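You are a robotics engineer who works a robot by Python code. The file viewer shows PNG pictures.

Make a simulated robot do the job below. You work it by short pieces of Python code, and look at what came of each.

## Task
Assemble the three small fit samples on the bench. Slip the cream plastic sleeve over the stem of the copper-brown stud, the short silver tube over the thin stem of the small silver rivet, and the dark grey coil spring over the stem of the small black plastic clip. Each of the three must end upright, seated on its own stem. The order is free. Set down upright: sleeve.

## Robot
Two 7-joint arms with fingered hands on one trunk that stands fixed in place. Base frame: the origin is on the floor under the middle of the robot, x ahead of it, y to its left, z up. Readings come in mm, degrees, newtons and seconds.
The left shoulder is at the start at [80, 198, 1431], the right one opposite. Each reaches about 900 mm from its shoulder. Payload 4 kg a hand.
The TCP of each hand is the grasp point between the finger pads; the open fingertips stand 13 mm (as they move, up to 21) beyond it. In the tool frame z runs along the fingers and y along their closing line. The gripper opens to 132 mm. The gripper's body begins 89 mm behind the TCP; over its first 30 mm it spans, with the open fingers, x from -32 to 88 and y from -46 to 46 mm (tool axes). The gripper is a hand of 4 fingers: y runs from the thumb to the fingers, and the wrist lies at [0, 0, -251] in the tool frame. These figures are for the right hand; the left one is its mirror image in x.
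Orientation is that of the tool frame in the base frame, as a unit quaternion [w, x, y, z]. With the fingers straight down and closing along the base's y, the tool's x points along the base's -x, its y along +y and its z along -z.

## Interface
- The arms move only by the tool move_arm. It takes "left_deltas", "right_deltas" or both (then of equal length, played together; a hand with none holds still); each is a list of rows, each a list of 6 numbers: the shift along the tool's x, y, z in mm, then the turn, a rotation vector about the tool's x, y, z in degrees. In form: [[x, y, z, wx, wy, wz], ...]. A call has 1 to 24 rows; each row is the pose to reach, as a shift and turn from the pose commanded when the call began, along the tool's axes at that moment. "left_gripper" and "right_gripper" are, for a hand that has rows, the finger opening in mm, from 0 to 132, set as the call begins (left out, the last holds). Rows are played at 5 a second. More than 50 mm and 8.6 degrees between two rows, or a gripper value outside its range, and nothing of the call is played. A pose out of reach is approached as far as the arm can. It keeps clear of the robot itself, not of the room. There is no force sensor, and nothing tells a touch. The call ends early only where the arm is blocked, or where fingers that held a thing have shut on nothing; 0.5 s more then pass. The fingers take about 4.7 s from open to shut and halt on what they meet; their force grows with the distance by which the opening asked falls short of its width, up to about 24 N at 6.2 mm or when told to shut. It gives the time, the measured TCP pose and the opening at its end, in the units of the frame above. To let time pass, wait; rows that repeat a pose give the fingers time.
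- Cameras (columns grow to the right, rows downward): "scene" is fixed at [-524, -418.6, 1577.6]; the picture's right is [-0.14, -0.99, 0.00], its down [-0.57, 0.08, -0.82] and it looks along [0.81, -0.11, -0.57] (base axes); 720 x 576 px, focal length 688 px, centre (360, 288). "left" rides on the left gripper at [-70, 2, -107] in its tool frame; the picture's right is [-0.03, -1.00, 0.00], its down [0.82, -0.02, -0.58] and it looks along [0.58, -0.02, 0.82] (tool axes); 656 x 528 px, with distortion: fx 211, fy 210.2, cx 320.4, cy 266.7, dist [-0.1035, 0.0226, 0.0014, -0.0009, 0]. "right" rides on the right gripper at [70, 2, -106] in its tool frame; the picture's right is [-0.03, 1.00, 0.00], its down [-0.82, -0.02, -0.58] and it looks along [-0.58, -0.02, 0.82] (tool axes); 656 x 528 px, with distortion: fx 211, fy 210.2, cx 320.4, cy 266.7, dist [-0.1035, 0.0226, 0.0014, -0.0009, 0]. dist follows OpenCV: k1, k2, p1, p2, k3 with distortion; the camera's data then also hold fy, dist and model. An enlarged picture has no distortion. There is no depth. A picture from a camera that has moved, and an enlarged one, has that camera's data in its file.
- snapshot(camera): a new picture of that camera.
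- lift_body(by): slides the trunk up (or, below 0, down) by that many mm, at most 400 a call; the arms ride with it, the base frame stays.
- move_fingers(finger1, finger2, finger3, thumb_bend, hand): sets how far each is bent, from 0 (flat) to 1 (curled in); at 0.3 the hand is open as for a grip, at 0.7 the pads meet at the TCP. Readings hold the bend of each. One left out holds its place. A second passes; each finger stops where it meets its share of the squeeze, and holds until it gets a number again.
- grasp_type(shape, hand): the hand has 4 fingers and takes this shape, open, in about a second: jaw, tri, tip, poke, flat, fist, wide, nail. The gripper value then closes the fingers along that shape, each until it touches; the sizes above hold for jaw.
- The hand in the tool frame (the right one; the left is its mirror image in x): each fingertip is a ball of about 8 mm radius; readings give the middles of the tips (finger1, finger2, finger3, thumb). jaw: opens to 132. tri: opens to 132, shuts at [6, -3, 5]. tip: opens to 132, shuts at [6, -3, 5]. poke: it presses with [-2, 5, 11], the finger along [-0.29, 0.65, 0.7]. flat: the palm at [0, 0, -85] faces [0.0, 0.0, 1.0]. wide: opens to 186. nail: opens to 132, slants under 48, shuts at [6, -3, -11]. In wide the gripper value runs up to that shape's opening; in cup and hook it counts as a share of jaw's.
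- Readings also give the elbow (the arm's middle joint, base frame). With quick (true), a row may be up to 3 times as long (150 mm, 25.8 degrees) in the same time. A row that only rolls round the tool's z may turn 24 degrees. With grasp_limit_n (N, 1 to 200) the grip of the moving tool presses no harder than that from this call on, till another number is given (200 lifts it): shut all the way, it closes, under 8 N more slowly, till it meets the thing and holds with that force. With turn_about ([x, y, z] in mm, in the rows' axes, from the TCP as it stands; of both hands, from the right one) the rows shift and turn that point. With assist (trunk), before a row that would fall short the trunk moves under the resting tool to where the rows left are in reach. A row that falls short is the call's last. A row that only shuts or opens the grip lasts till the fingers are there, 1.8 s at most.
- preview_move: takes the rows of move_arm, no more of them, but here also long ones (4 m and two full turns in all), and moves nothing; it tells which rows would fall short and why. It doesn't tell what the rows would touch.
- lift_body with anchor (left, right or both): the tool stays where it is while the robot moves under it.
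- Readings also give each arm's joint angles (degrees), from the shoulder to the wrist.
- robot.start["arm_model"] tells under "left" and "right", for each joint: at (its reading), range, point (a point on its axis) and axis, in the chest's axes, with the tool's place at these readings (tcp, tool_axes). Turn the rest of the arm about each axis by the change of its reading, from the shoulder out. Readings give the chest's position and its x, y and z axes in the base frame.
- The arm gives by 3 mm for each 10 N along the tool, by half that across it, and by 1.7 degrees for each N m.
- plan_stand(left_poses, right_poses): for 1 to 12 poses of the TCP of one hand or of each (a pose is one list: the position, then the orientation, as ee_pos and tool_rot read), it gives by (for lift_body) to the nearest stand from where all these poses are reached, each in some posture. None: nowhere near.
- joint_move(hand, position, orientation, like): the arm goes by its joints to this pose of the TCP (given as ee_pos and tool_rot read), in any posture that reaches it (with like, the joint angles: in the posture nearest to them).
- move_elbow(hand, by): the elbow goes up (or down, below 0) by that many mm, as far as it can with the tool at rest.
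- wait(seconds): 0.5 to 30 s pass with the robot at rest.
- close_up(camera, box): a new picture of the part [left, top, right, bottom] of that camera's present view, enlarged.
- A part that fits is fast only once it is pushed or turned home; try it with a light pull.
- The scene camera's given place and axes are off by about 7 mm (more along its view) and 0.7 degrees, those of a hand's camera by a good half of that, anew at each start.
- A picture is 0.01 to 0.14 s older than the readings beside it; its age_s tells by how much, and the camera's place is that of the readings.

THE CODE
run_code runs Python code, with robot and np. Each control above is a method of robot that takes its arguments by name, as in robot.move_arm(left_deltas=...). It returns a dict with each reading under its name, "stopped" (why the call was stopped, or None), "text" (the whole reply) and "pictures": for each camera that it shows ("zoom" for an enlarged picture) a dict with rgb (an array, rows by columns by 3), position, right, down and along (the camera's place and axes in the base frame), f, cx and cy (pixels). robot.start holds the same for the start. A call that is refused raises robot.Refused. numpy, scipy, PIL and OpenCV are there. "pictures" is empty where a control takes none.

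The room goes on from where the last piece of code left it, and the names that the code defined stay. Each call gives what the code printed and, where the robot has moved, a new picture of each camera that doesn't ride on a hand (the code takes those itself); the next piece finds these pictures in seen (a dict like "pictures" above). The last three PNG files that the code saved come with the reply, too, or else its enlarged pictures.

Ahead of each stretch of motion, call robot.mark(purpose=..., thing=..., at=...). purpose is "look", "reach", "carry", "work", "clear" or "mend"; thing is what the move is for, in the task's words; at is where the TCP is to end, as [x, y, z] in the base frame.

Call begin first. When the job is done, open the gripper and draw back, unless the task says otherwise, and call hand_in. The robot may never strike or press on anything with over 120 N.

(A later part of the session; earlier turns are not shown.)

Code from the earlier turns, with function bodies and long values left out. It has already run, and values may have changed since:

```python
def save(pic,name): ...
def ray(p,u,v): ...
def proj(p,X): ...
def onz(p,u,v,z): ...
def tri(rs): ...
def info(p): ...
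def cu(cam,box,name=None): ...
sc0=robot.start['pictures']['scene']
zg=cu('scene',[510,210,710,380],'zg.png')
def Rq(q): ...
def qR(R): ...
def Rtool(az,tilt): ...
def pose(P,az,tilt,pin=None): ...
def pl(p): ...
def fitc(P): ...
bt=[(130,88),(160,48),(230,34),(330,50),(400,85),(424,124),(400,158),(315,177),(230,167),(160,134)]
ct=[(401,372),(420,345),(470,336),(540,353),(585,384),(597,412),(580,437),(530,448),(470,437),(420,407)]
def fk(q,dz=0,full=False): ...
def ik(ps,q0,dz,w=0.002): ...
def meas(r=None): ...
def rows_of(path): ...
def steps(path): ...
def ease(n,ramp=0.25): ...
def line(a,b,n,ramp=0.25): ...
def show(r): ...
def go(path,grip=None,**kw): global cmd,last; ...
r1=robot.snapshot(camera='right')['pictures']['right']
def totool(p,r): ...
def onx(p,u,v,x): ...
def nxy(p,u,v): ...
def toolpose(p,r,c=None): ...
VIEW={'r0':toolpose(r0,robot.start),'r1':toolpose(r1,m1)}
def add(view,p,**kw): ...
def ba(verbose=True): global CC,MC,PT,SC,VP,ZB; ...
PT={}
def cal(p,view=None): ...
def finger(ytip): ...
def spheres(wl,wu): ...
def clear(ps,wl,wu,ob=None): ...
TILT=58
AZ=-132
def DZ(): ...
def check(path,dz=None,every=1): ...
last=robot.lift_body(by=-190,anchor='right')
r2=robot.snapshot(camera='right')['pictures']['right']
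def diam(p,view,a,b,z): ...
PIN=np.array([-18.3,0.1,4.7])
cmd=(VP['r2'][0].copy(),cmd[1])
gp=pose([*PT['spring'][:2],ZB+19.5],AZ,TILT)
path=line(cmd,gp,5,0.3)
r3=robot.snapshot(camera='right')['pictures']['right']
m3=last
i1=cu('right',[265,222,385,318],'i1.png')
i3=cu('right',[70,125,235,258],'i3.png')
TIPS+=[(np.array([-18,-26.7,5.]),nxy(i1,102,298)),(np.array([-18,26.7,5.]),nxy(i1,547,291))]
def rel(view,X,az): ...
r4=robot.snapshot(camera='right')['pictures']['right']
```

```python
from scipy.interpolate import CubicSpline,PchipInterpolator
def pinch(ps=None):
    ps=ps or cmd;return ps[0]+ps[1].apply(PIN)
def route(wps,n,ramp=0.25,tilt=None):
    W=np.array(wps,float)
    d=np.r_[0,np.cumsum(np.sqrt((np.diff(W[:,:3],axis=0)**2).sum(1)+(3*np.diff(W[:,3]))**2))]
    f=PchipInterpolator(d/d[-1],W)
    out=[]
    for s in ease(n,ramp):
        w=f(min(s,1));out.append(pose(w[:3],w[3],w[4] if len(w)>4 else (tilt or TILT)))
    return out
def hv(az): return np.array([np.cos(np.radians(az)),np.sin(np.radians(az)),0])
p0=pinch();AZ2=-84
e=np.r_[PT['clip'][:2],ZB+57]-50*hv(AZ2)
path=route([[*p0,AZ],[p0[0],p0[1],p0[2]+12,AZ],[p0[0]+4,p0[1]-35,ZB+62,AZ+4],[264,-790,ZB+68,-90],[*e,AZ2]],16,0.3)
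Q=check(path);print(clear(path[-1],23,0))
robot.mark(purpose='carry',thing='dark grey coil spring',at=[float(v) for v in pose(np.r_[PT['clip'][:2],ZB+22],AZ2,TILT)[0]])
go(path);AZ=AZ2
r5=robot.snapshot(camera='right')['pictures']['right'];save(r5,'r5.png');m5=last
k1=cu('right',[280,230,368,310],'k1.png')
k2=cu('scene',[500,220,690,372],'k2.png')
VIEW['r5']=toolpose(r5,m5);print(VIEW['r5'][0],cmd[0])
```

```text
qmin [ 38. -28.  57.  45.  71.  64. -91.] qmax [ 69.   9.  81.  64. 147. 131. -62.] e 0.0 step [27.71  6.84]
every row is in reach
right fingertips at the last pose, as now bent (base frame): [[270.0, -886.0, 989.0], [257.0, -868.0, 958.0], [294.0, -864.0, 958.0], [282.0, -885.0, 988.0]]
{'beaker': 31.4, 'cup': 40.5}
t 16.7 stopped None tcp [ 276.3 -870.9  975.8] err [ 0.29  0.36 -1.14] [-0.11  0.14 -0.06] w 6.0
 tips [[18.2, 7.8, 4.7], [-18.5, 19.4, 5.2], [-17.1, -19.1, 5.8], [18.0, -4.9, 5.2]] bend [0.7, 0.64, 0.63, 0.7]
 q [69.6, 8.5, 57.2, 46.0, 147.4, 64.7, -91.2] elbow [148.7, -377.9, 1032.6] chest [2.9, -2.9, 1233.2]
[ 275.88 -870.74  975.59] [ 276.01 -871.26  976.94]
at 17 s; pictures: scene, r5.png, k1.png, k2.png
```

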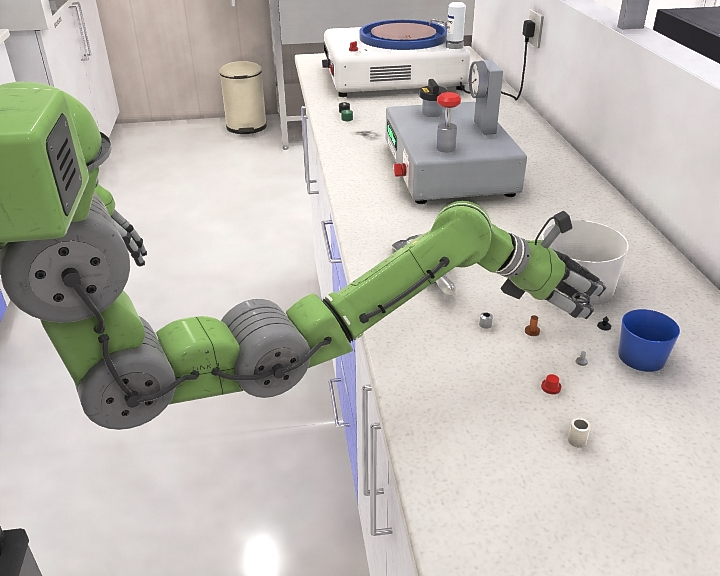

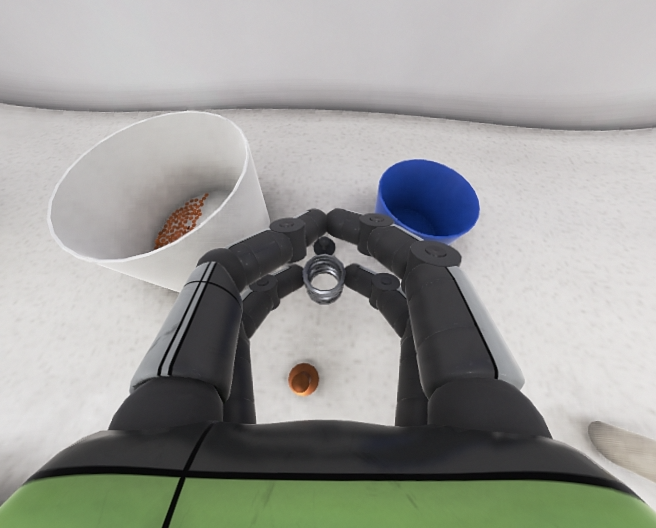

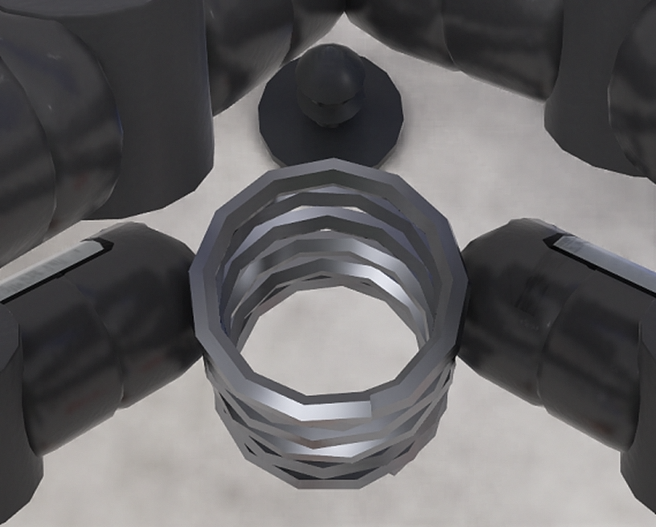

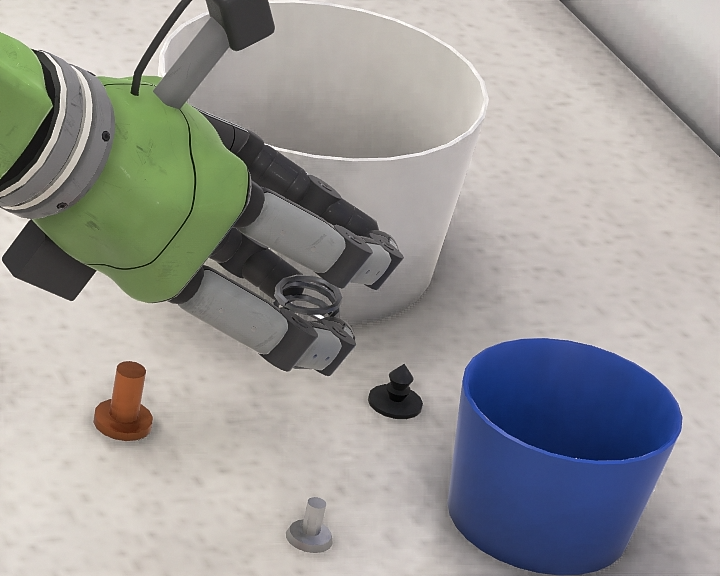

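```python
k3=cu('right',[265,348,345,412],'k3.png')
k4=cu('right',[365,145,495,250],'k4.png')
k5=cu('right',[40,95,280,288],'k5.png')
```

```text
at 17 s; pictures: k3.png, k4.png, k5.png
```

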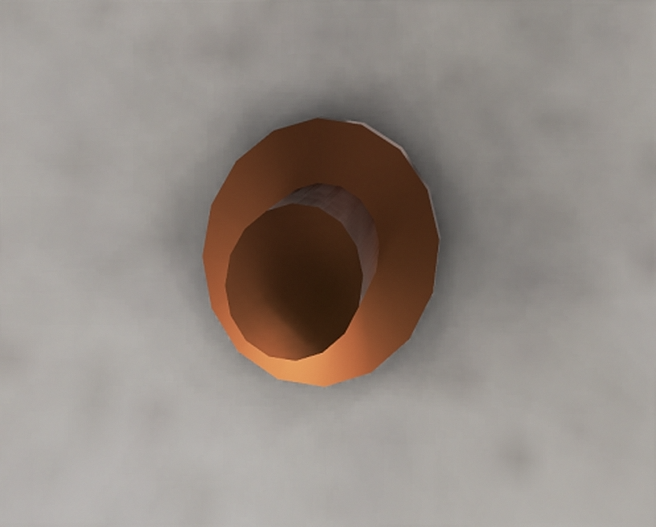

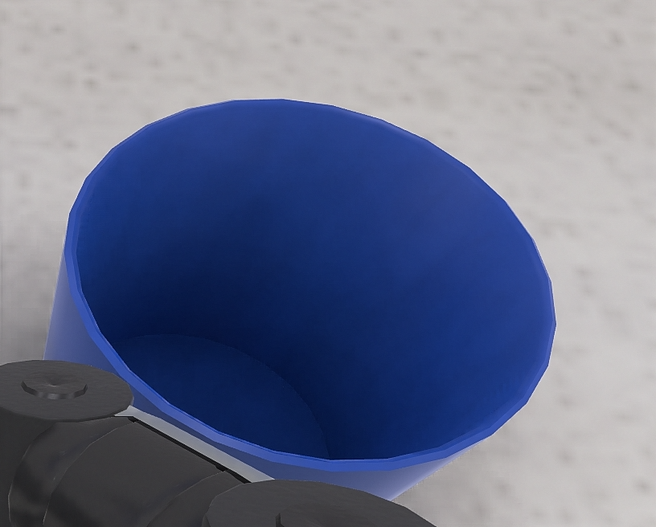

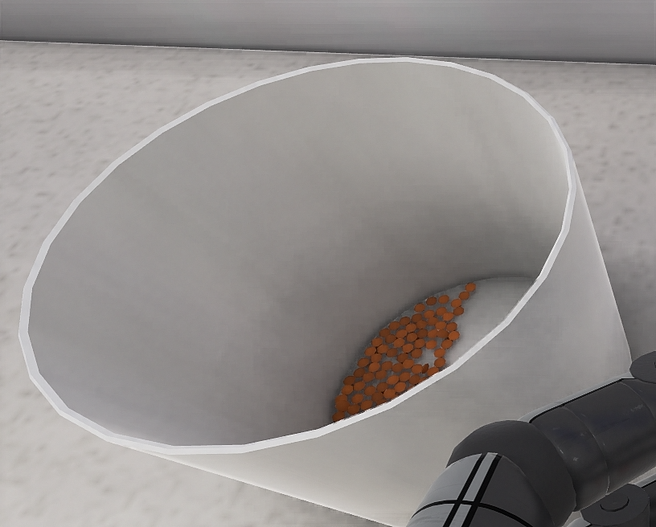

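```python
add('r5',k3,stud=(294,282));add('r5',k1,clip_b=(331,121))
ba()
ct2=[(65,248),(82,183),(148,123),(280,98),(420,138),(516,217),(556,322),(527,403),(445,459),(333,472),(214,443),(115,371)]
bt2=[(18,334),(42,243),(108,166),(250,84),(410,57),(527,92),(577,180),(542,281),(447,375),(330,434),(180,455),(60,416)]
zgc=cal(zg,'S')
for nm,p,a,b,zs in (('cup',k4,ct2,ct,(960,962,964)),('beaker',k5,bt2,bt,(988,990,992))):
    for z in zs: print(nm,z,fitc([onz(cal(p,'r5'),*x,z) for x in a]),fitc([onz(zgc,*x,z) for x in b]))
fl=[(258,107),(267,83),(287,64),(367,59),(389,76),(401,98),(403,123),(395,146),(260,132),(274,154)]
for z in (ZB+1.5,ZB+2.5): print('flange',fitc([onz(cal(k1,'r5'),*x,z) for x in fl]))
def held(p,pts,h,tilt=None):
    R=Rtool(0,tilt or TILT);q=cal(p,(-R.apply(PIN),R));return fitc([onz(q,*x,h) for x in pts])
top=[(333,157),(400,172),(450,215),(469,279),(453,345),(203,342),(189,275),(212,210),(265,170),(312,421),(245,397)]
for h in (6,7.4,8.5): print('top',h,held(k1,top,h))
bot=[(300,489),(360,489),(245,464),(410,464),(275,298),(330,285),(385,297)]
for h in (-17,-18,-19): print('bot',h,held(k1,bot[:4],h),held(k1,bot[4:]+[(240,352),(421,347)],h))
rc=cal(r5);print('PIP',onx(rc,435,251,27),onx(rc,461,256,27),onx(rc,198,262,27))
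```

```text
cam [-5.27 -1.53  3.34  0.65  0.21 -0.23] [0.39 0.26 0.45 0.08 0.12 0.09] scene [-3.98  6.24 -5.81  0.46 -0.79 -0.4 ] bench 901.72 0.89 cost 51.1 78
  clip [ 280.28 -915.19  922.02] [0.62 1.   0.95]
  red [ 156.52 -778.95  919.17] [0.61 0.81 0.89]
  rivet [ 203.4  -844.44  919.26] [0.61 0.89 0.92]
  sleeve [  54.78 -775.08  931.09] [0.83 0.9  0.9 ]
  spring [ 235.82 -582.92  929.27] [0.42 0.47 0.89]
  stud [ 285.23 -797.86  929.  ] [0.49 0.7  0.82]
  tube [ 313.9  -730.17  921.14] [0.48 0.65 0.86]
  r0 [ 324.61 -419.3  1072.2 ] [ 0.52  0.14 -0.2  -0.    0.   -0.02]
  r1 [ 281.74 -498.8  1032.38] [ 0.51  0.43 -0.42  0.02 -0.02 -0.03]
  r2 [ 245.77 -565.72  970.59] [-0.28 -0.43 -0.07 -0.01  0.04  0.03]
  r3 [ 231.1  -588.11  938.88] [-0.99 -0.23  0.53  0.01  0.    0.04]
  r5 [ 276.11 -870.75  975.87] [ 0.23 -0.01  0.27 -0.   -0.    0.  ]
  tips [-0.35  1.59  0.69  0.96 -1.52 -1.21  0.89 -1.04 -0.45 -0.49  0.32  0.31]
cup 960 (array([ 200.17, -939.62]), np.float64(40.26107332240034), np.float64(0.17066898708869704)) (array([ 202.19, -938.94]), np.float64(39.40506102116898), np.float64(0.5168957298145835))
cup 962 (array([ 201.29, -937.68]), np.float64(39.61762305272334), np.float64(0.16794136468064705)) (array([ 199.81, -937.22]), np.float64(39.276242152453605), np.float64(0.5152059488211446))
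cup 964 (array([ 202.41, -935.74]), np.float64(38.97417278307067), np.float64(0.16521374227263125)) (array([ 197.42, -935.5 ]), np.float64(39.14742328373481), np.float64(0.5135161678277329))
beaker 988 (array([ 404.28, -921.82]), np.float64(72.09553097426883), np.float64(0.18179671702731923)) (array([ 404.7 , -919.84]), np.float64(69.60517940196961), np.float64(0.8379196661596899))
beaker 990 (array([ 401.52, -919.68]), np.float64(70.61118608197995), np.float64(0.17805378005594177)) (array([ 401.51, -918.1 ]), np.float64(69.36671983598362), np.float64(0.8350490470241618))
beaker 992 (array([ 398.77, -917.55]), np.float64(69.12684118969115), np.float64(0.174310843084587)) (array([ 398.31, -916.36]), np.float64(69.12826027000064), np.float64(0.8321784278886665))
flange (array([ 280.34, -915.58]), np.float64(10.91174510406819), np.float64(0.07049327475556426))
flange (array([ 280.29, -915.04]), np.float64(10.851763795360942), np.float64(0.07010577680433103))
top 6 (array([0.05, 0.15]), np.float64(13.404749822380081), np.float64(0.18626342124251288))
top 7.4 (array([-0.49,  0.14]), np.float64(13.250048773717243), np.float64(0.18411379913277368))
top 8.5 (array([-0.92,  0.14]), np.float64(13.128497949767876), np.float64(0.1824248103322612))
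bot -17 (array([-0.65,  0.42]), np.float64(14.230985519001504), np.float64(0.03980687557048747)) (array([-1.35,  0.06]), np.float64(10.312377801501604), np.float64(0.1859816951478031))
bot -18 (array([-0.33,  0.42]), np.float64(14.329600107263778), np.float64(0.0400827200395281)) (array([-1.03,  0.06]), np.float64(10.383838129357478), np.float64(0.18727046803474331))
bot -19 (array([-0.01,  0.43]), np.float64(14.428214695526064), np.float64(0.04035856450856615)) (array([-0.71,  0.06]), np.float64(10.455298457213345), np.float64(0.18855924092168116))
PIP [ 27.    39.46 -39.95] [ 27.    47.42 -43.32] [ 27.   -42.7  -45.34]
at 17 s; pictures: none, as the robot has not moved
```

```python
OB={'beaker':(399.0,-917.6,64,69.3,90),'cup':(200.8,-937.6,33,39.6,60.5)}
off=VP['r5'][0]-cmd[0];print(off)
cmd=(VP['r5'][0].copy(),cmd[1])
T=np.r_[PT['clip'][:2],0]+0.9*hv(AZ)
for z in (946,935,923): print(z,clear(pose(T+[0,0,z],AZ,TILT),23,0),clear(pose(T+[0,0,z],AZ,TILT),32,0))
p0=pinch()
path=route([[*p0,AZ],[*(T+[0,0,953]-14*hv(AZ)),AZ],[*(T+[0,0,946.5]),AZ]],6,0.3);check(path)
go(path)
r6=robot.snapshot(camera='right')['pictures']['right'];m6=last
n1=cu('right',[280,240,368,320],'n1.png')
n2=cu('scene',[545,265,665,361],'n2.png')
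save(r6,'r6.png')
VIEW['r6']=toolpose(r6,m6);print(VIEW['r6'][0],cmd[0])
```

```text
[ 0.11  0.51 -1.08]
946 {'beaker': 5.5, 'cup': 4.7} {'beaker': 5.5, 'cup': 2.0}
935 {'beaker': 3.4, 'cup': 5.9} {'beaker': 3.4, 'cup': 3.2}
923 {'beaker': 4.1, 'cup': 4.1} {'beaker': 4.1, 'cup': 4.1}
qmin [ 69.  10.  45.  36. 148.  57. -91.] qmax [ 71.  24.  56.  45. 150.  64. -88.] e 0.0 step [12.5  0. ]
every row is in reach
right fingertips at the last pose, as now bent (base frame): [[274.0, -937.0, 977.0], [262.0, -919.0, 947.0], [299.0, -915.0, 947.0], [287.0, -936.0, 977.0]]
t 18.4 stopped None tcp [ 281.1 -922.   962.7] err [ 0.03 -0.24 -1.81] [-0.03  0.07 -0.02] w 6.0
 tips [[18.2, 7.8, 4.7], [-18.5, 19.4, 5.2], [-17.1, -19.1, 5.8], [18.0, -4.9, 5.2]] bend [0.7, 0.64, 0.63, 0.7]
 q [71.0, 23.1, 45.9, 36.2, 150.1, 56.7, -88.2] elbow [155.7, -420.5, 1052.3] chest [2.9, -3.1, 1233.2]
[ 280.74 -922.08  962.82] [ 281.07 -921.76  964.51]
at 18 s; pictures: scene, n1.png, n2.png, r6.png
```

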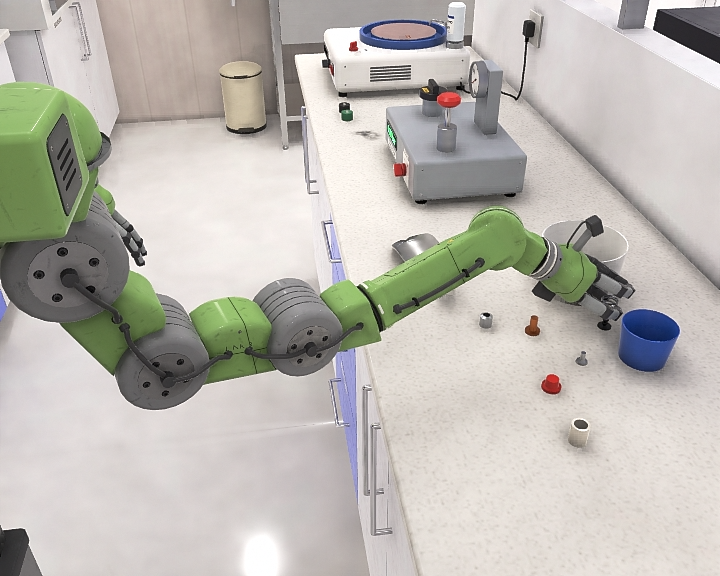

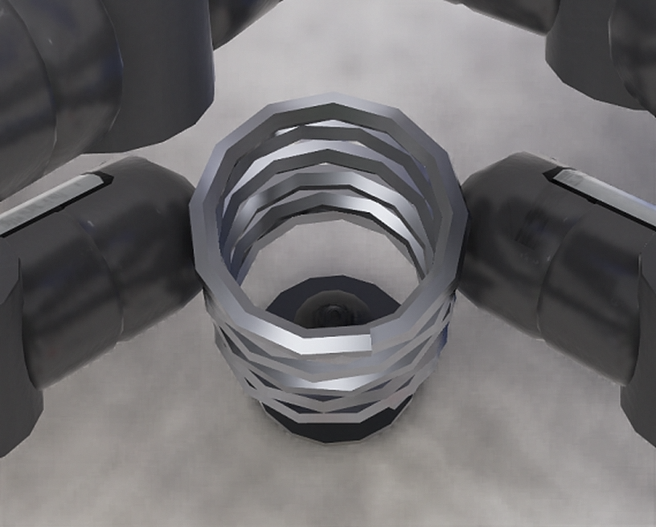

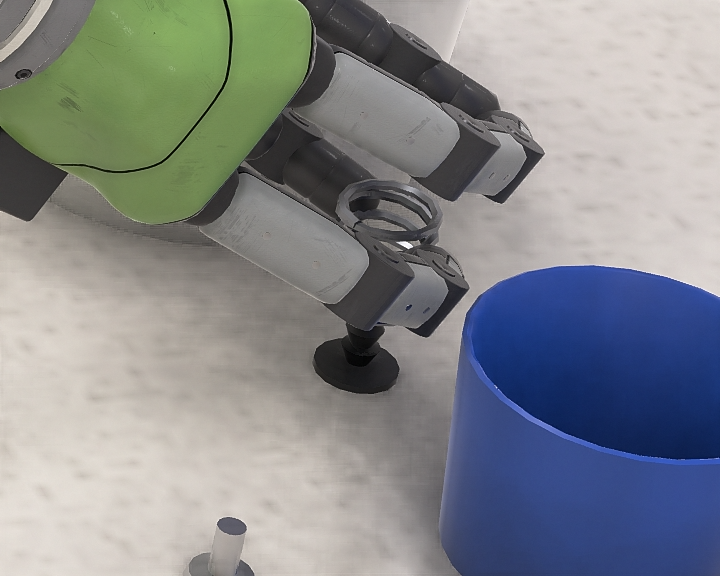

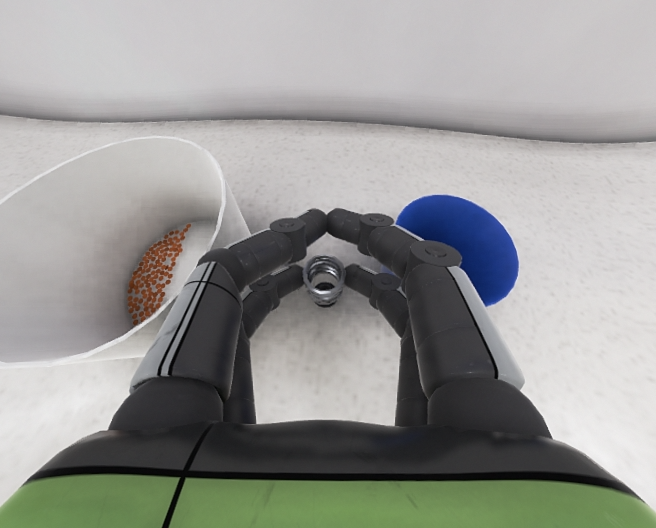

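```python
fl=[(266,313),(284,291),(313,277),(344,276),(374,284),(399,305),(262,405),(296,435),(328,444),(361,440),(390,425),(411,400)]
for h in (-39.5,-41,-42.5): print(h,held(n1,fl,h))
R=Rtool(0,TILT);q=cal(n1,(-R.apply(PIN),R));print('tip',onz(q,333,316,-23))
print('scene top',onz(cal(n2,'S'),388,211,953.0),'clip',PT['clip'])
```

```text
-39.5 (array([-1.28, -0.32]), np.float64(10.79471481422908), np.float64(0.1192975961728829))
-41 (array([-0.87, -0.32]), np.float64(10.891784274042555), np.float64(0.12037035755813946))
-42.5 (array([-0.46, -0.32]), np.float64(10.988853733856034), np.float64(0.12144311894339421))
tip [ -0.92  -0.15 -23.  ]
scene top [ 280.1  -913.65  953.  ] clip [ 280.28 -915.19  922.02]
at 18 s; pictures: none, as the robot has not moved
```

```python
def lv(az): return np.array([-np.sin(np.radians(az)),np.cos(np.radians(az)),0])
def shift(rad=0,lat=0,up=0): return (cmd[0]+rad*hv(AZ)+lat*lv(AZ)+[0,0,up],cmd[1])
path=line(cmd,shift(0,-0.4,-21.8),6,0.3)
go(path)
r7=robot.snapshot(camera='right')['pictures']['right'];m7=last
n3=cu('right',[280,240,368,320],'n3.png')
n4=cu('scene',[545,265,665,361],'n4.png')
n5=cu('left',[575,305,656,370],'n5.png')
print(toolpose(r7,m7)[0],pinch(toolpose(r7,m7)))
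```

```text
t 20.0 stopped None tcp [ 280.3 -923.   941.4] err [-0.37 -1.2  -1.31] [-0.22  0.1   0.05] w 6.0
 tips [[18.2, 7.8, 4.7], [-18.5, 19.4, 5.2], [-17.1, -19.1, 5.8], [18.0, -4.9, 5.2]] bend [0.7, 0.64, 0.63, 0.7]
 q [70.9, 23.0, 43.7, 36.0, 150.3, 53.7, -86.4] elbow [155.2, -418.1, 1044.8] chest [2.9, -3.0, 1233.2]
[ 280.93 -923.1   941.88] [ 280.24 -917.46  923.86]
at 20 s; pictures: scene, n3.png, n4.png, n5.png
```

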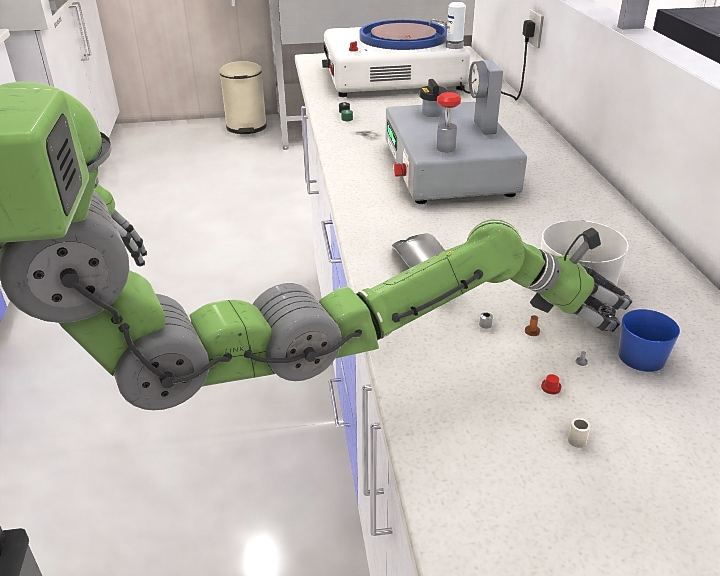

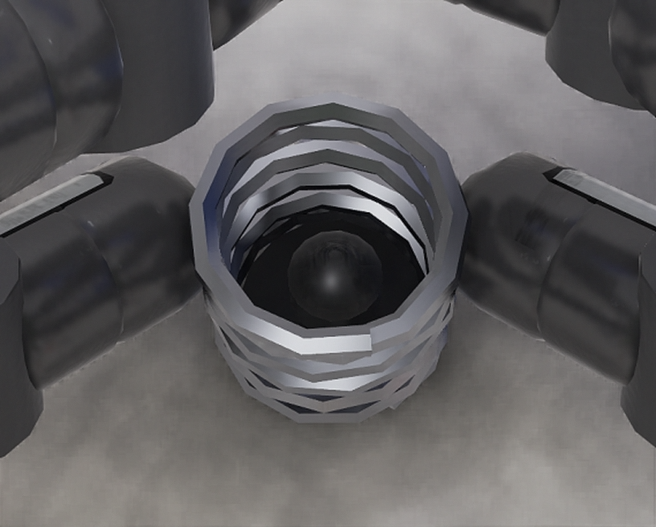

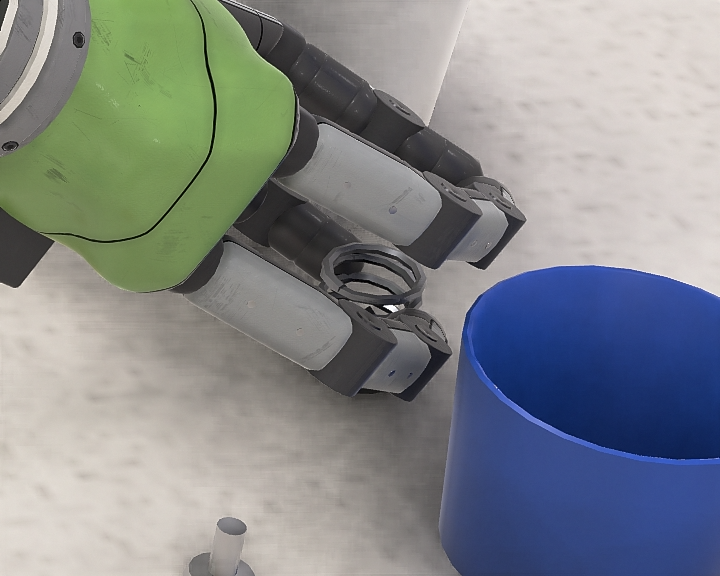

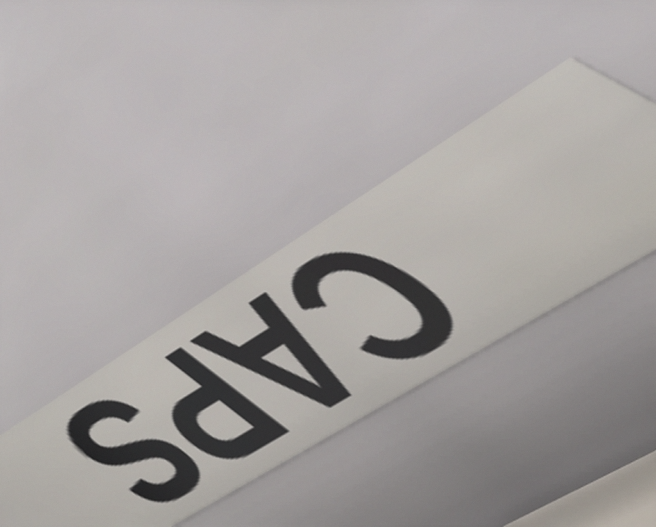

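```python
R=Rtool(0,TILT);q=cal(n3,(-R.apply(PIN),R))
print([onz(q,335,277,h) for h in (-7,-8,-9)])
print('top',tri([ray(cal(n4,'S'),373,275),ray(cal(n3,toolpose(r7,m7)),330,224)]),tri([ray(cal(n2,'S'),388,211),ray(cal(n1,VIEW['r6']),330,224)]))
print('scoop end',tri([ray(cal(sc0,'S'),449,288),ray(cal(r1,'r1'),170,184),ray(cal(r2,'r2'),106,285)]))
print('scoop neck',tri([ray(cal(sc0,'S'),432,268),ray(cal(r1,'r1'),157,232),ray(cal(r2,'r2'),25,358)]))
```

```text
[array([-1.65, -0.42, -7.  ]), array([-1.32, -0.42, -8.  ]), array([-0.98, -0.42, -9.  ])]
top (array([ 280.29, -914.79,  932.47]), [np.float64(0.8851396575591359), np.float64(0.8851396575587922)]) (array([ 280.03, -914.21,  953.11]), [np.float64(0.5637445297903962), np.float64(0.5637445297906355)])
scoop end (array([ 385.61, -686.7 ,  928.99]), [np.float64(0.12587276559315538), np.float64(0.5260179918511367), np.float64(0.6433158586444996)])
scoop neck (array([ 457.03, -674.31,  924.32]), [np.float64(0.5448846696303783), np.float64(1.148286016352693), np.float64(0.6739938791498074)])
at 20 s; pictures: none, as the robot has not moved
```

```python
p0=pinch()
e=p0-52*hv(AZ)+[0,0,34]
robot.mark(purpose='clear',thing='dark grey coil spring',at=[float(v) for v in pose(e,AZ,TILT-3)[0]])
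last=robot.move_fingers(finger2=0.605,finger3=0.605,hand='right');show(last)
n6=cu('right',[265,222,385,318],'n6.png')
n7=cu('scene',[545,265,665,361],'n7.png')
```

```text
t 21.0 stopped None tcp [ 280.4 -923.   941.4] err [-0.27 -1.2  -1.31] [-0.22  0.1   0.05] w 0.0
 tips [[18.2, 7.8, 4.7], [-18.1, 23.3, 5.5], [-17.6, -23.8, 5.0], [18.1, -4.2, 4.9]] bend [0.7, 0.6, 0.6, 0.7]
 q [70.9, 23.0, 43.7, 36.0, 150.3, 53.7, -86.4] elbow [156.0, -418.2, 1045.6] chest [2.9, -3.1, 1233.2]
at 21 s; pictures: scene, n6.png, n7.png
```

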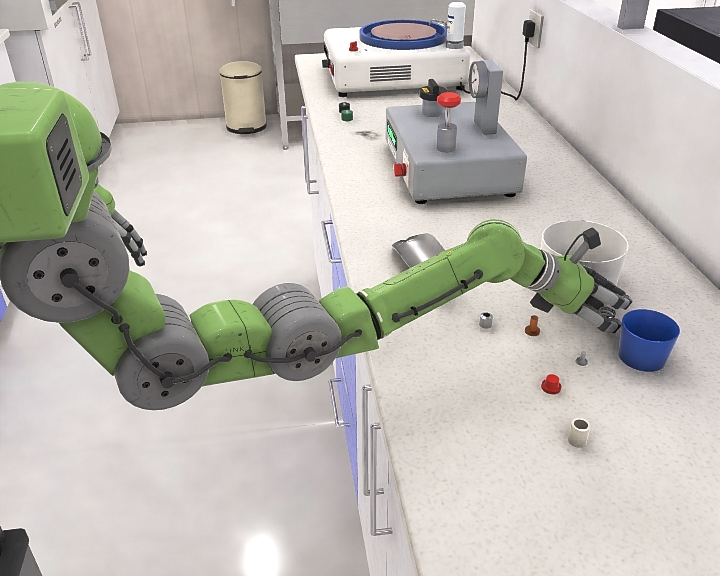

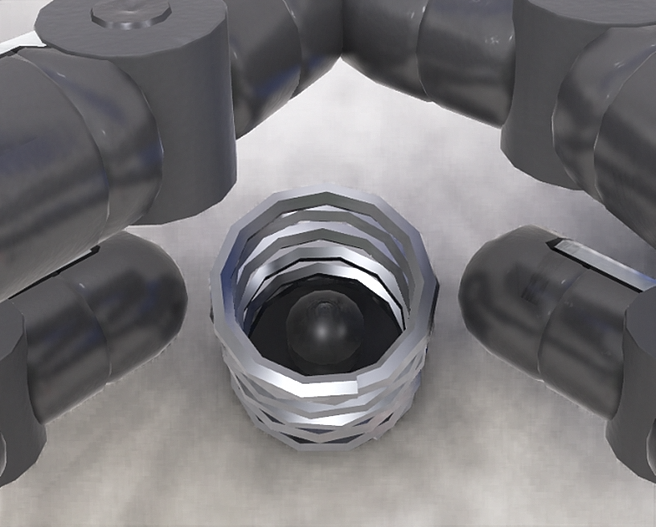

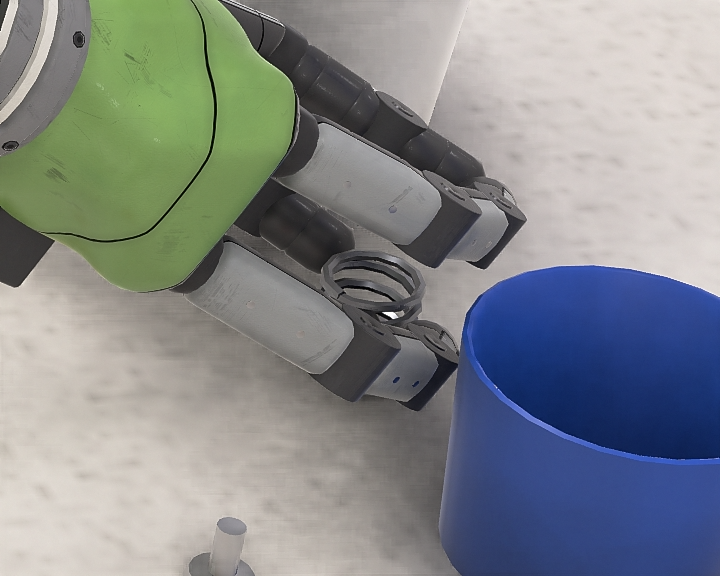

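```python
p0=pinch()
path=route([[*p0,AZ,58],[*(p0-20*hv(AZ)+[0,0,9]),AZ,58],[*e,AZ,55]],5,0.3);check(path)
print([clear(p,31,0) for p in path])
go(path)
assert last['stopped'] is None
TILT=40;AZ2=-88
pre=np.r_[PT['tube'][:2],ZB+40]
path=route([[*e,AZ,55],[295,-798,ZB+66,-86,46],[pre[0]-2,pre[1]-7,ZB+54,AZ2,40.5],[*pre,AZ2,40]],10,0.3);check(path)
robot.mark(purpose='reach',thing='short silver tube',at=[float(v) for v in pose(np.r_[PT['tube'][:2],ZB+12],AZ2,TILT)[0]])
go(path,34);AZ=AZ2
r8=robot.snapshot(camera='right')['pictures']['right'];m8=last;save(r8,'r8.png')
o1=cu('right',[285,247,365,311],'o1.png')
o2=cu('scene',[565,285,645,349],'o2.png')
VIEW['r8']=toolpose(r8,m8);print(VIEW['r8'][0],cmd[0])
```

```text
qmin [ 70.  11.  45.  37. 147.  55. -93.] qmax [ 71.  22.  57.  44. 150.  69. -87.] e 0.0 step [16.98  1.63]
every row is in reach
right fingertips at the last pose, as now bent (base frame): [[269.0, -887.0, 988.0], [251.0, -868.0, 959.0], [299.0, -863.0, 959.0], [281.0, -886.0, 988.0]]
[{'beaker': 6.4, 'cup': 7.1}, {'beaker': 13.6, 'cup': 15.3}, {'beaker': 21.1, 'cup': 26.1}, {'beaker': 28.1, 'cup': 35.6}, {'beaker': 30.5, 'cup': 38.3}]
t 22.4 stopped None tcp [ 275.8 -872.8  976.3] err [ 0.46 -1.79 -0.09] [-0.34 -0.1   0.16] w 0.0
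 tips [[18.2, 7.8, 4.7], [-18.1, 23.3, 5.5], [-17.6, -23.8, 5.0], [18.1, -4.2, 4.9]] bend [0.7, 0.6, 0.6, 0.7]
 q [69.8, 10.8, 57.3, 44.3, 147.7, 68.6, -93.5] elbow [149.8, -384.9, 1037.1] chest [2.9, -2.8, 1233.2]
qmin [ 59.  -4.  57.  44. 132.  70. -96.] qmax [ 69.  11.  74.  48. 147.  99. -94.] e 0.0 step [22.96  2.72]
every row is in reach
right fingertips at the last pose, as now bent (base frame): [[307.0, -759.0, 965.0], [290.0, -732.0, 942.0], [338.0, -730.0, 942.0], [319.0, -759.0, 965.0]]
t 24.8 stopped None tcp [ 314.4 -742.1  956.7] err [ 0.02 -0.95 -0.39] [-0.2  -0.31  0.01] w 33.2
 tips [[17.6, 24.8, 4.4], [-18.3, 25.3, 4.6], [-18.0, -25.1, 5.6], [18.5, -25.4, 5.0]] bend [0.6, 0.6, 0.6, 0.6]
 q [59.3, -5.1, 75.1, 47.6, 132.2, 97.6, -94.0] elbow [158.7, -333.8, 1042.3] chest [2.6, -3.2, 1233.2]
[ 314.68 -741.79  956.93] [ 314.38 -741.15  957.09]
at 25 s; pictures: scene, r8.png, o1.png, o2.png
```

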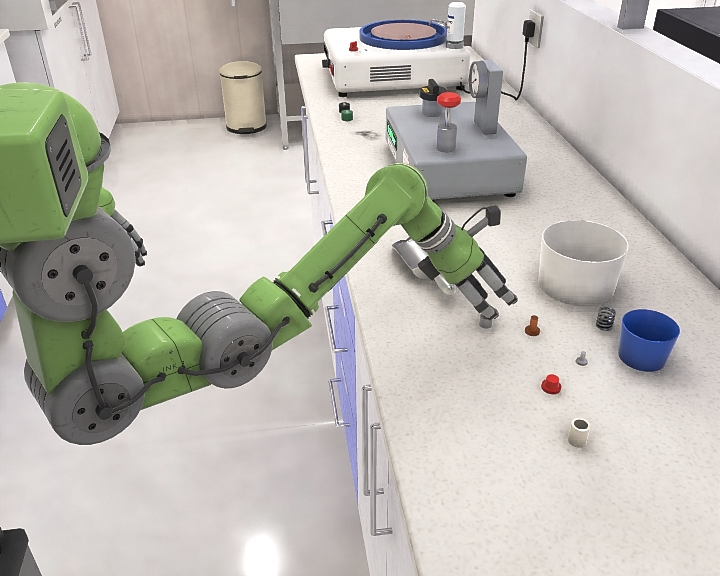

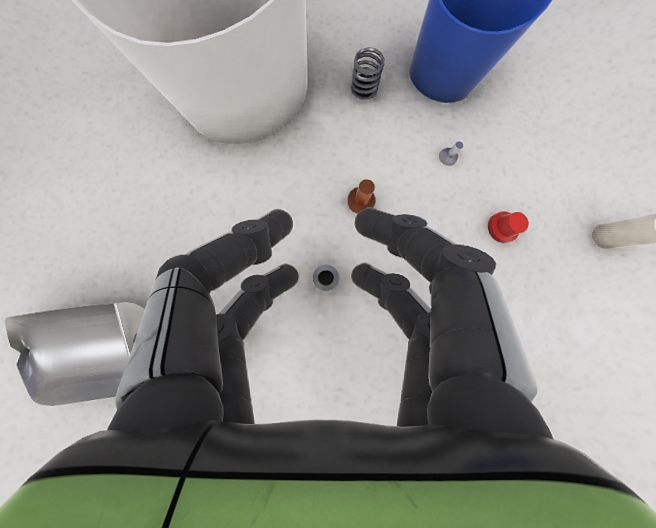

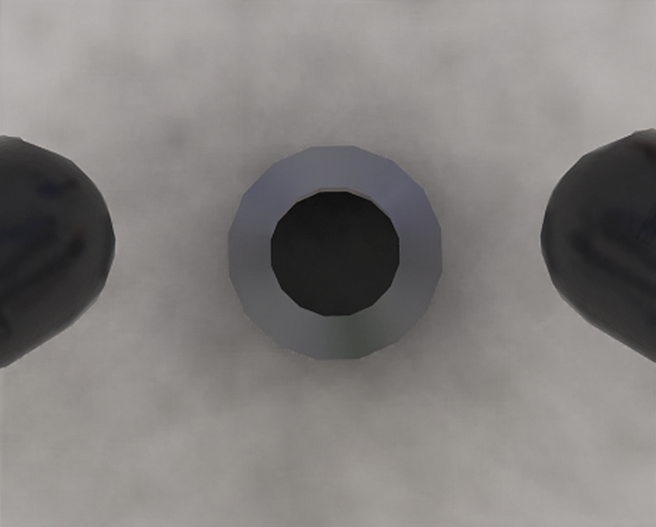

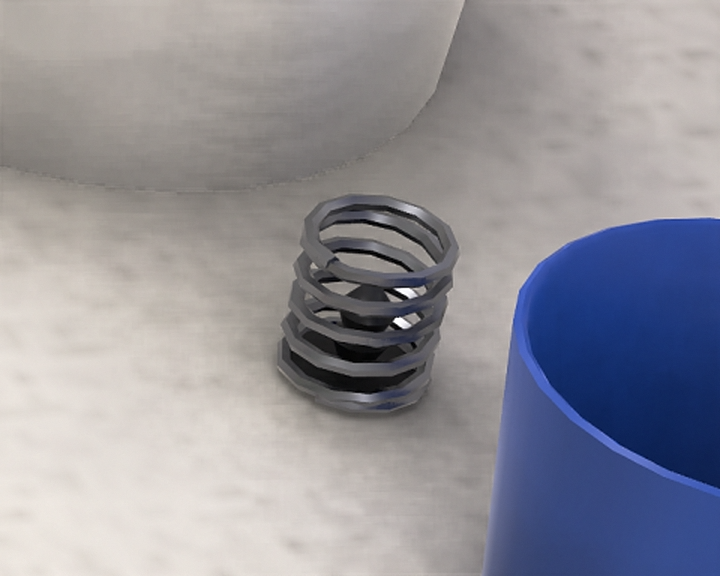

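```python
o3=cu('right',[322,37,412,109],'o3.png')
o4=cu('right',[335,125,485,225],'o4.png')
add('r8',o1,tube=(335.5,252));ba(False);print(rel('r8',PT['tube'],AZ))
```

```text
[ -0.16  -0.99 -20.46]
at 25 s; pictures: o3.png, o4.png
```

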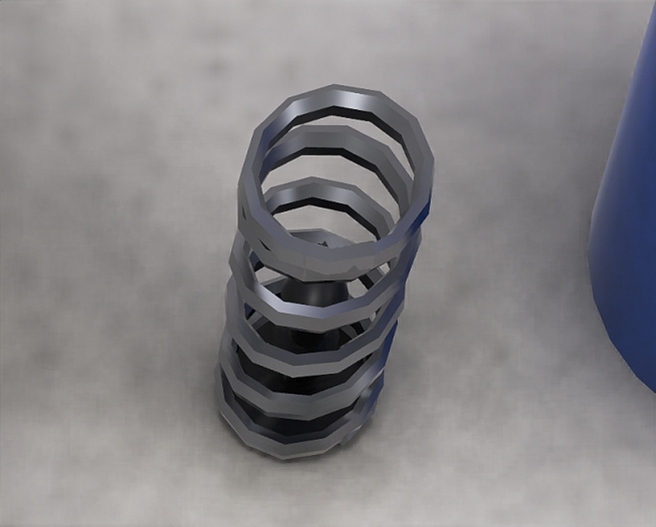

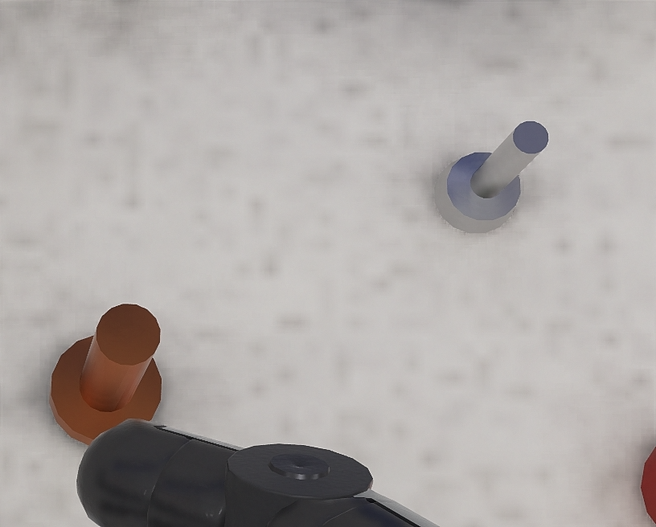

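```python
add('r8',o4,rivet=(530.5,137.5),stud=(128,334.5));add('r8',o3,clip=(325,241))
ba()
print('spring top',tri([ray(cal(o2,'S'),380,240),ray(cal(o3,'r8'),336,173)]))
print('spring bottom',[onz(cal(o2,'S'),355,368,z) for z in (902.5,904)],[onz(cal(o3,'r8'),300,379,z) for z in (902.5,904)])
d=rel('r8',PT['tube'],AZ);print(d)
h0=pinch(VP['r8'])[2]-ZB;print('pinch height',h0)
path=line(cmd,shift(d[0]+0.3,d[1],12.3-h0),5,0.3);check(path)
go(path)
r9=robot.snapshot(camera='right')['pictures']['right'];m9=last
p1=cu('right',[275,237,375,317],'p1.png')
p2=cu('right',[335,100,505,215],'p2.png')
p3=cu('scene',[430,265,550,361],'p3.png')
VIEW['r9']=toolpose(r9,m9);print(VIEW['r9'][0],cmd[0])
```

```text
cam [-5.31 -1.42  3.41  0.67  0.22 -0.17] [0.37 0.25 0.44 0.08 0.11 0.09] scene [-3.95  7.36 -5.76  0.4  -0.78 -0.43] bench 901.85 0.81 cost 55.4 86
  clip [ 280.28 -915.55  922.25] [0.55 0.89 0.86]
  red [ 156.44 -779.07  919.28] [0.57 0.72 0.82]
  rivet [ 203.36 -844.68  919.37] [0.54 0.74 0.81]
  sleeve [  54.73 -775.16  931.15] [0.78 0.81 0.83]
  spring [ 235.75 -583.01  929.33] [0.39 0.44 0.83]
  stud [ 285.05 -798.    929.18] [0.44 0.6  0.76]
  tube [ 313.73 -730.32  921.29] [0.41 0.51 0.75]
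  r0 [ 324.66 -419.38 1072.29] [ 0.58  0.07 -0.11 -0.   -0.   -0.01]
  r1 [ 281.67 -498.87 1032.49] [ 0.44  0.36 -0.31  0.01 -0.02 -0.02]
  r2 [ 245.66 -565.78  970.61] [-0.39 -0.5  -0.05 -0.02  0.05  0.05]
  r3 [ 231.01 -588.19  938.92] [-1.08 -0.31  0.57  0.01  0.    0.03]
  r5 [ 275.88 -870.87  976.21] [-0.   -0.12  0.62 -0.01 -0.    0.02]
  r6 [ 280.74 -922.08  962.82] [0. 0. 0. 0. 0. 0.]
  r8 [ 315.14 -741.43  956.32] [ 0.46  0.36 -0.61  0.02 -0.   -0.05]
  tips [-0.44  1.64  0.72  0.85 -1.5  -1.13  1.   -1.07 -0.43 -0.43  0.41  0.29]
spring top (array([ 280.73, -914.94,  930.7 ]), [np.float64(0.1962077211745152), np.float64(0.19620772117430335)])
spring bottom [array([ 280.52, -915.8 ,  902.5 ]), array([ 278.71, -914.67,  904.  ])] [array([ 279.92, -915.91,  902.5 ]), array([ 280.21, -914.26,  904.  ])]
[ -0.19  -0.96 -19.63]
pinch height 39.08029453267727
qmin [ 59.  -6.  72.  47. 132.  94. -94.] qmax [ 59.  -5.  74.  48. 134.  97. -91.] e 0.0 step [7.31 0.  ]
every row is in reach
right fingertips at the last pose, as now bent (base frame): [[289.0, -760.0, 938.0], [288.0, -732.0, 915.0], [338.0, -731.0, 914.0], [339.0, -758.0, 938.0]]
t 26.3 stopped None tcp [ 312.3 -741.6  929.6] err [-1.13 -0.31 -0.71] [ 0.13 -0.18 -0.12] w 33.2
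 tips [[17.6, 24.8, 4.4], [-18.3, 25.3, 4.6], [-18.0, -25.1, 5.6], [18.5, -25.4, 5.0]] bend [0.6, 0.6, 0.6, 0.6]
 q [59.4, -6.6, 72.5, 48.7, 133.7, 93.9, -91.6] elbow [158.0, -324.7, 1030.2] chest [2.6, -3.2, 1233.2]
[ 313.24 -741.38  930.37] [ 313.43 -741.29  930.31]
at 26 s; pictures: scene, p1.png, p2.png, p3.png
```

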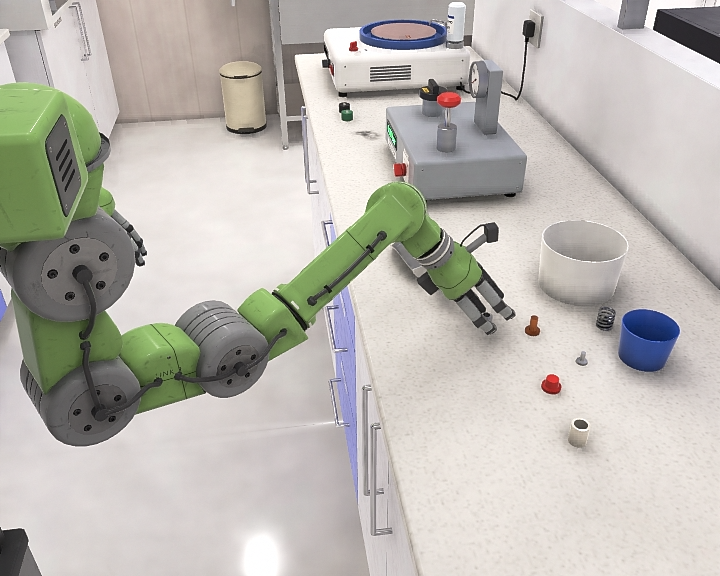

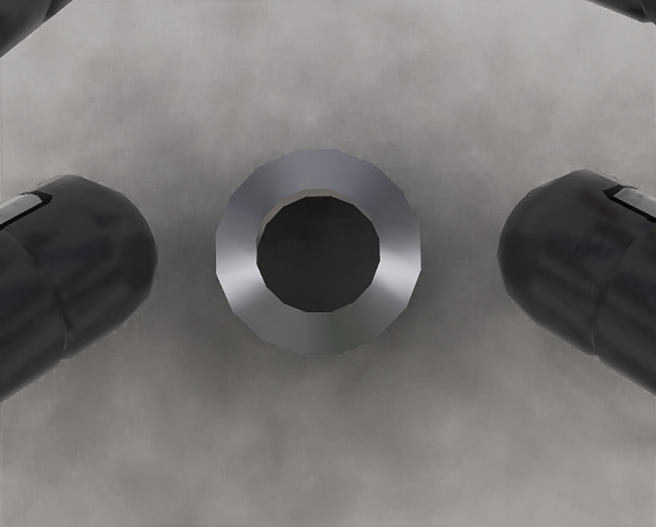

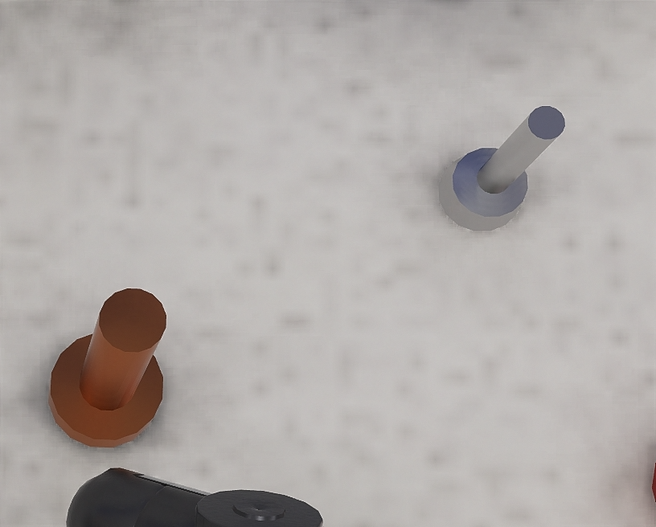

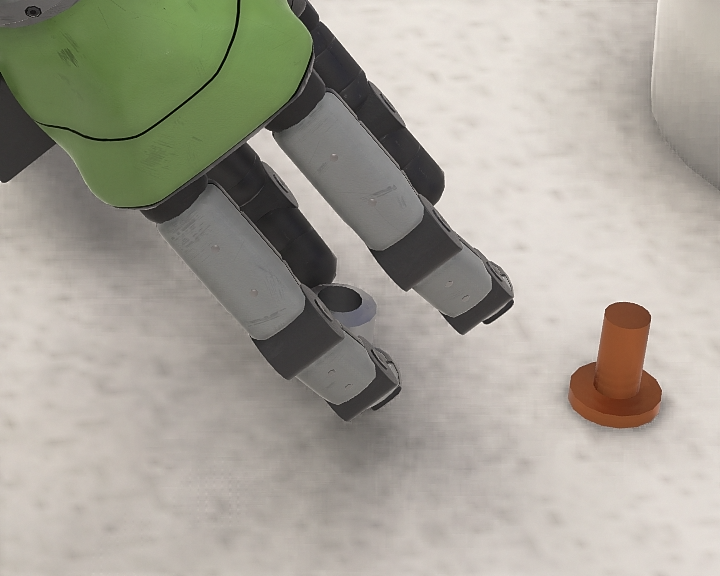

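```python
add('r9',p1,tube=(318.5,250.5));add('r9',p2,rivet=(546.5,122.5),stud=(132.5,320))
ba(False);d=rel('r9',PT['tube'],AZ);hg=pinch(VP['r9'])[2]-ZB;print(d,hg,VP['r9'][0]-cmd[0],PT['rivet'],ZB)
q=cal(p2,'r9')
for z in (3,4,5,6): print(z,onz(q,490,182,ZB+z),onz(q,495,177,ZB+z))
go([shift(0,0.7*d[1],0)],0,grasp_limit_n=7)
p4=cu('right',[275,237,375,317],'p4.png')
p5=cu('scene',[430,265,550,361],'p5.png')
```

```text
[0.45 0.46 6.89] 12.519642606156367 [ 0.2   0.31 -0.44] [ 203.28 -844.78  919.5 ] 901.9591533165083
3 [ 203.57 -844.52  904.96] [ 202.48 -845.67  904.96]
4 [ 204.32 -843.7   905.96] [ 203.24 -844.83  905.96]
5 [ 205.07 -842.87  906.96] [ 203.99 -843.99  906.96]
6 [ 205.82 -842.04  907.96] [ 204.75 -843.16  907.96]
t 28.2 stopped None tcp [ 312.3 -741.6  929.7] err [-1.44 -0.32 -0.61] [ 0.06 -0.1  -0.15] w 3.3
 tips [[17.7, 6.1, 3.9], [-17.7, 16.0, 5.1], [-18.7, -14.0, 4.4], [18.4, -4.8, 4.3]] bend [0.71, 0.65, 0.67, 0.7]
 q [59.4, -6.6, 72.5, 48.7, 133.7, 93.9, -91.6] elbow [158.0, -324.7, 1030.2] chest [2.6, -3.2, 1233.2]
at 28 s; pictures: scene, p4.png, p5.png
```

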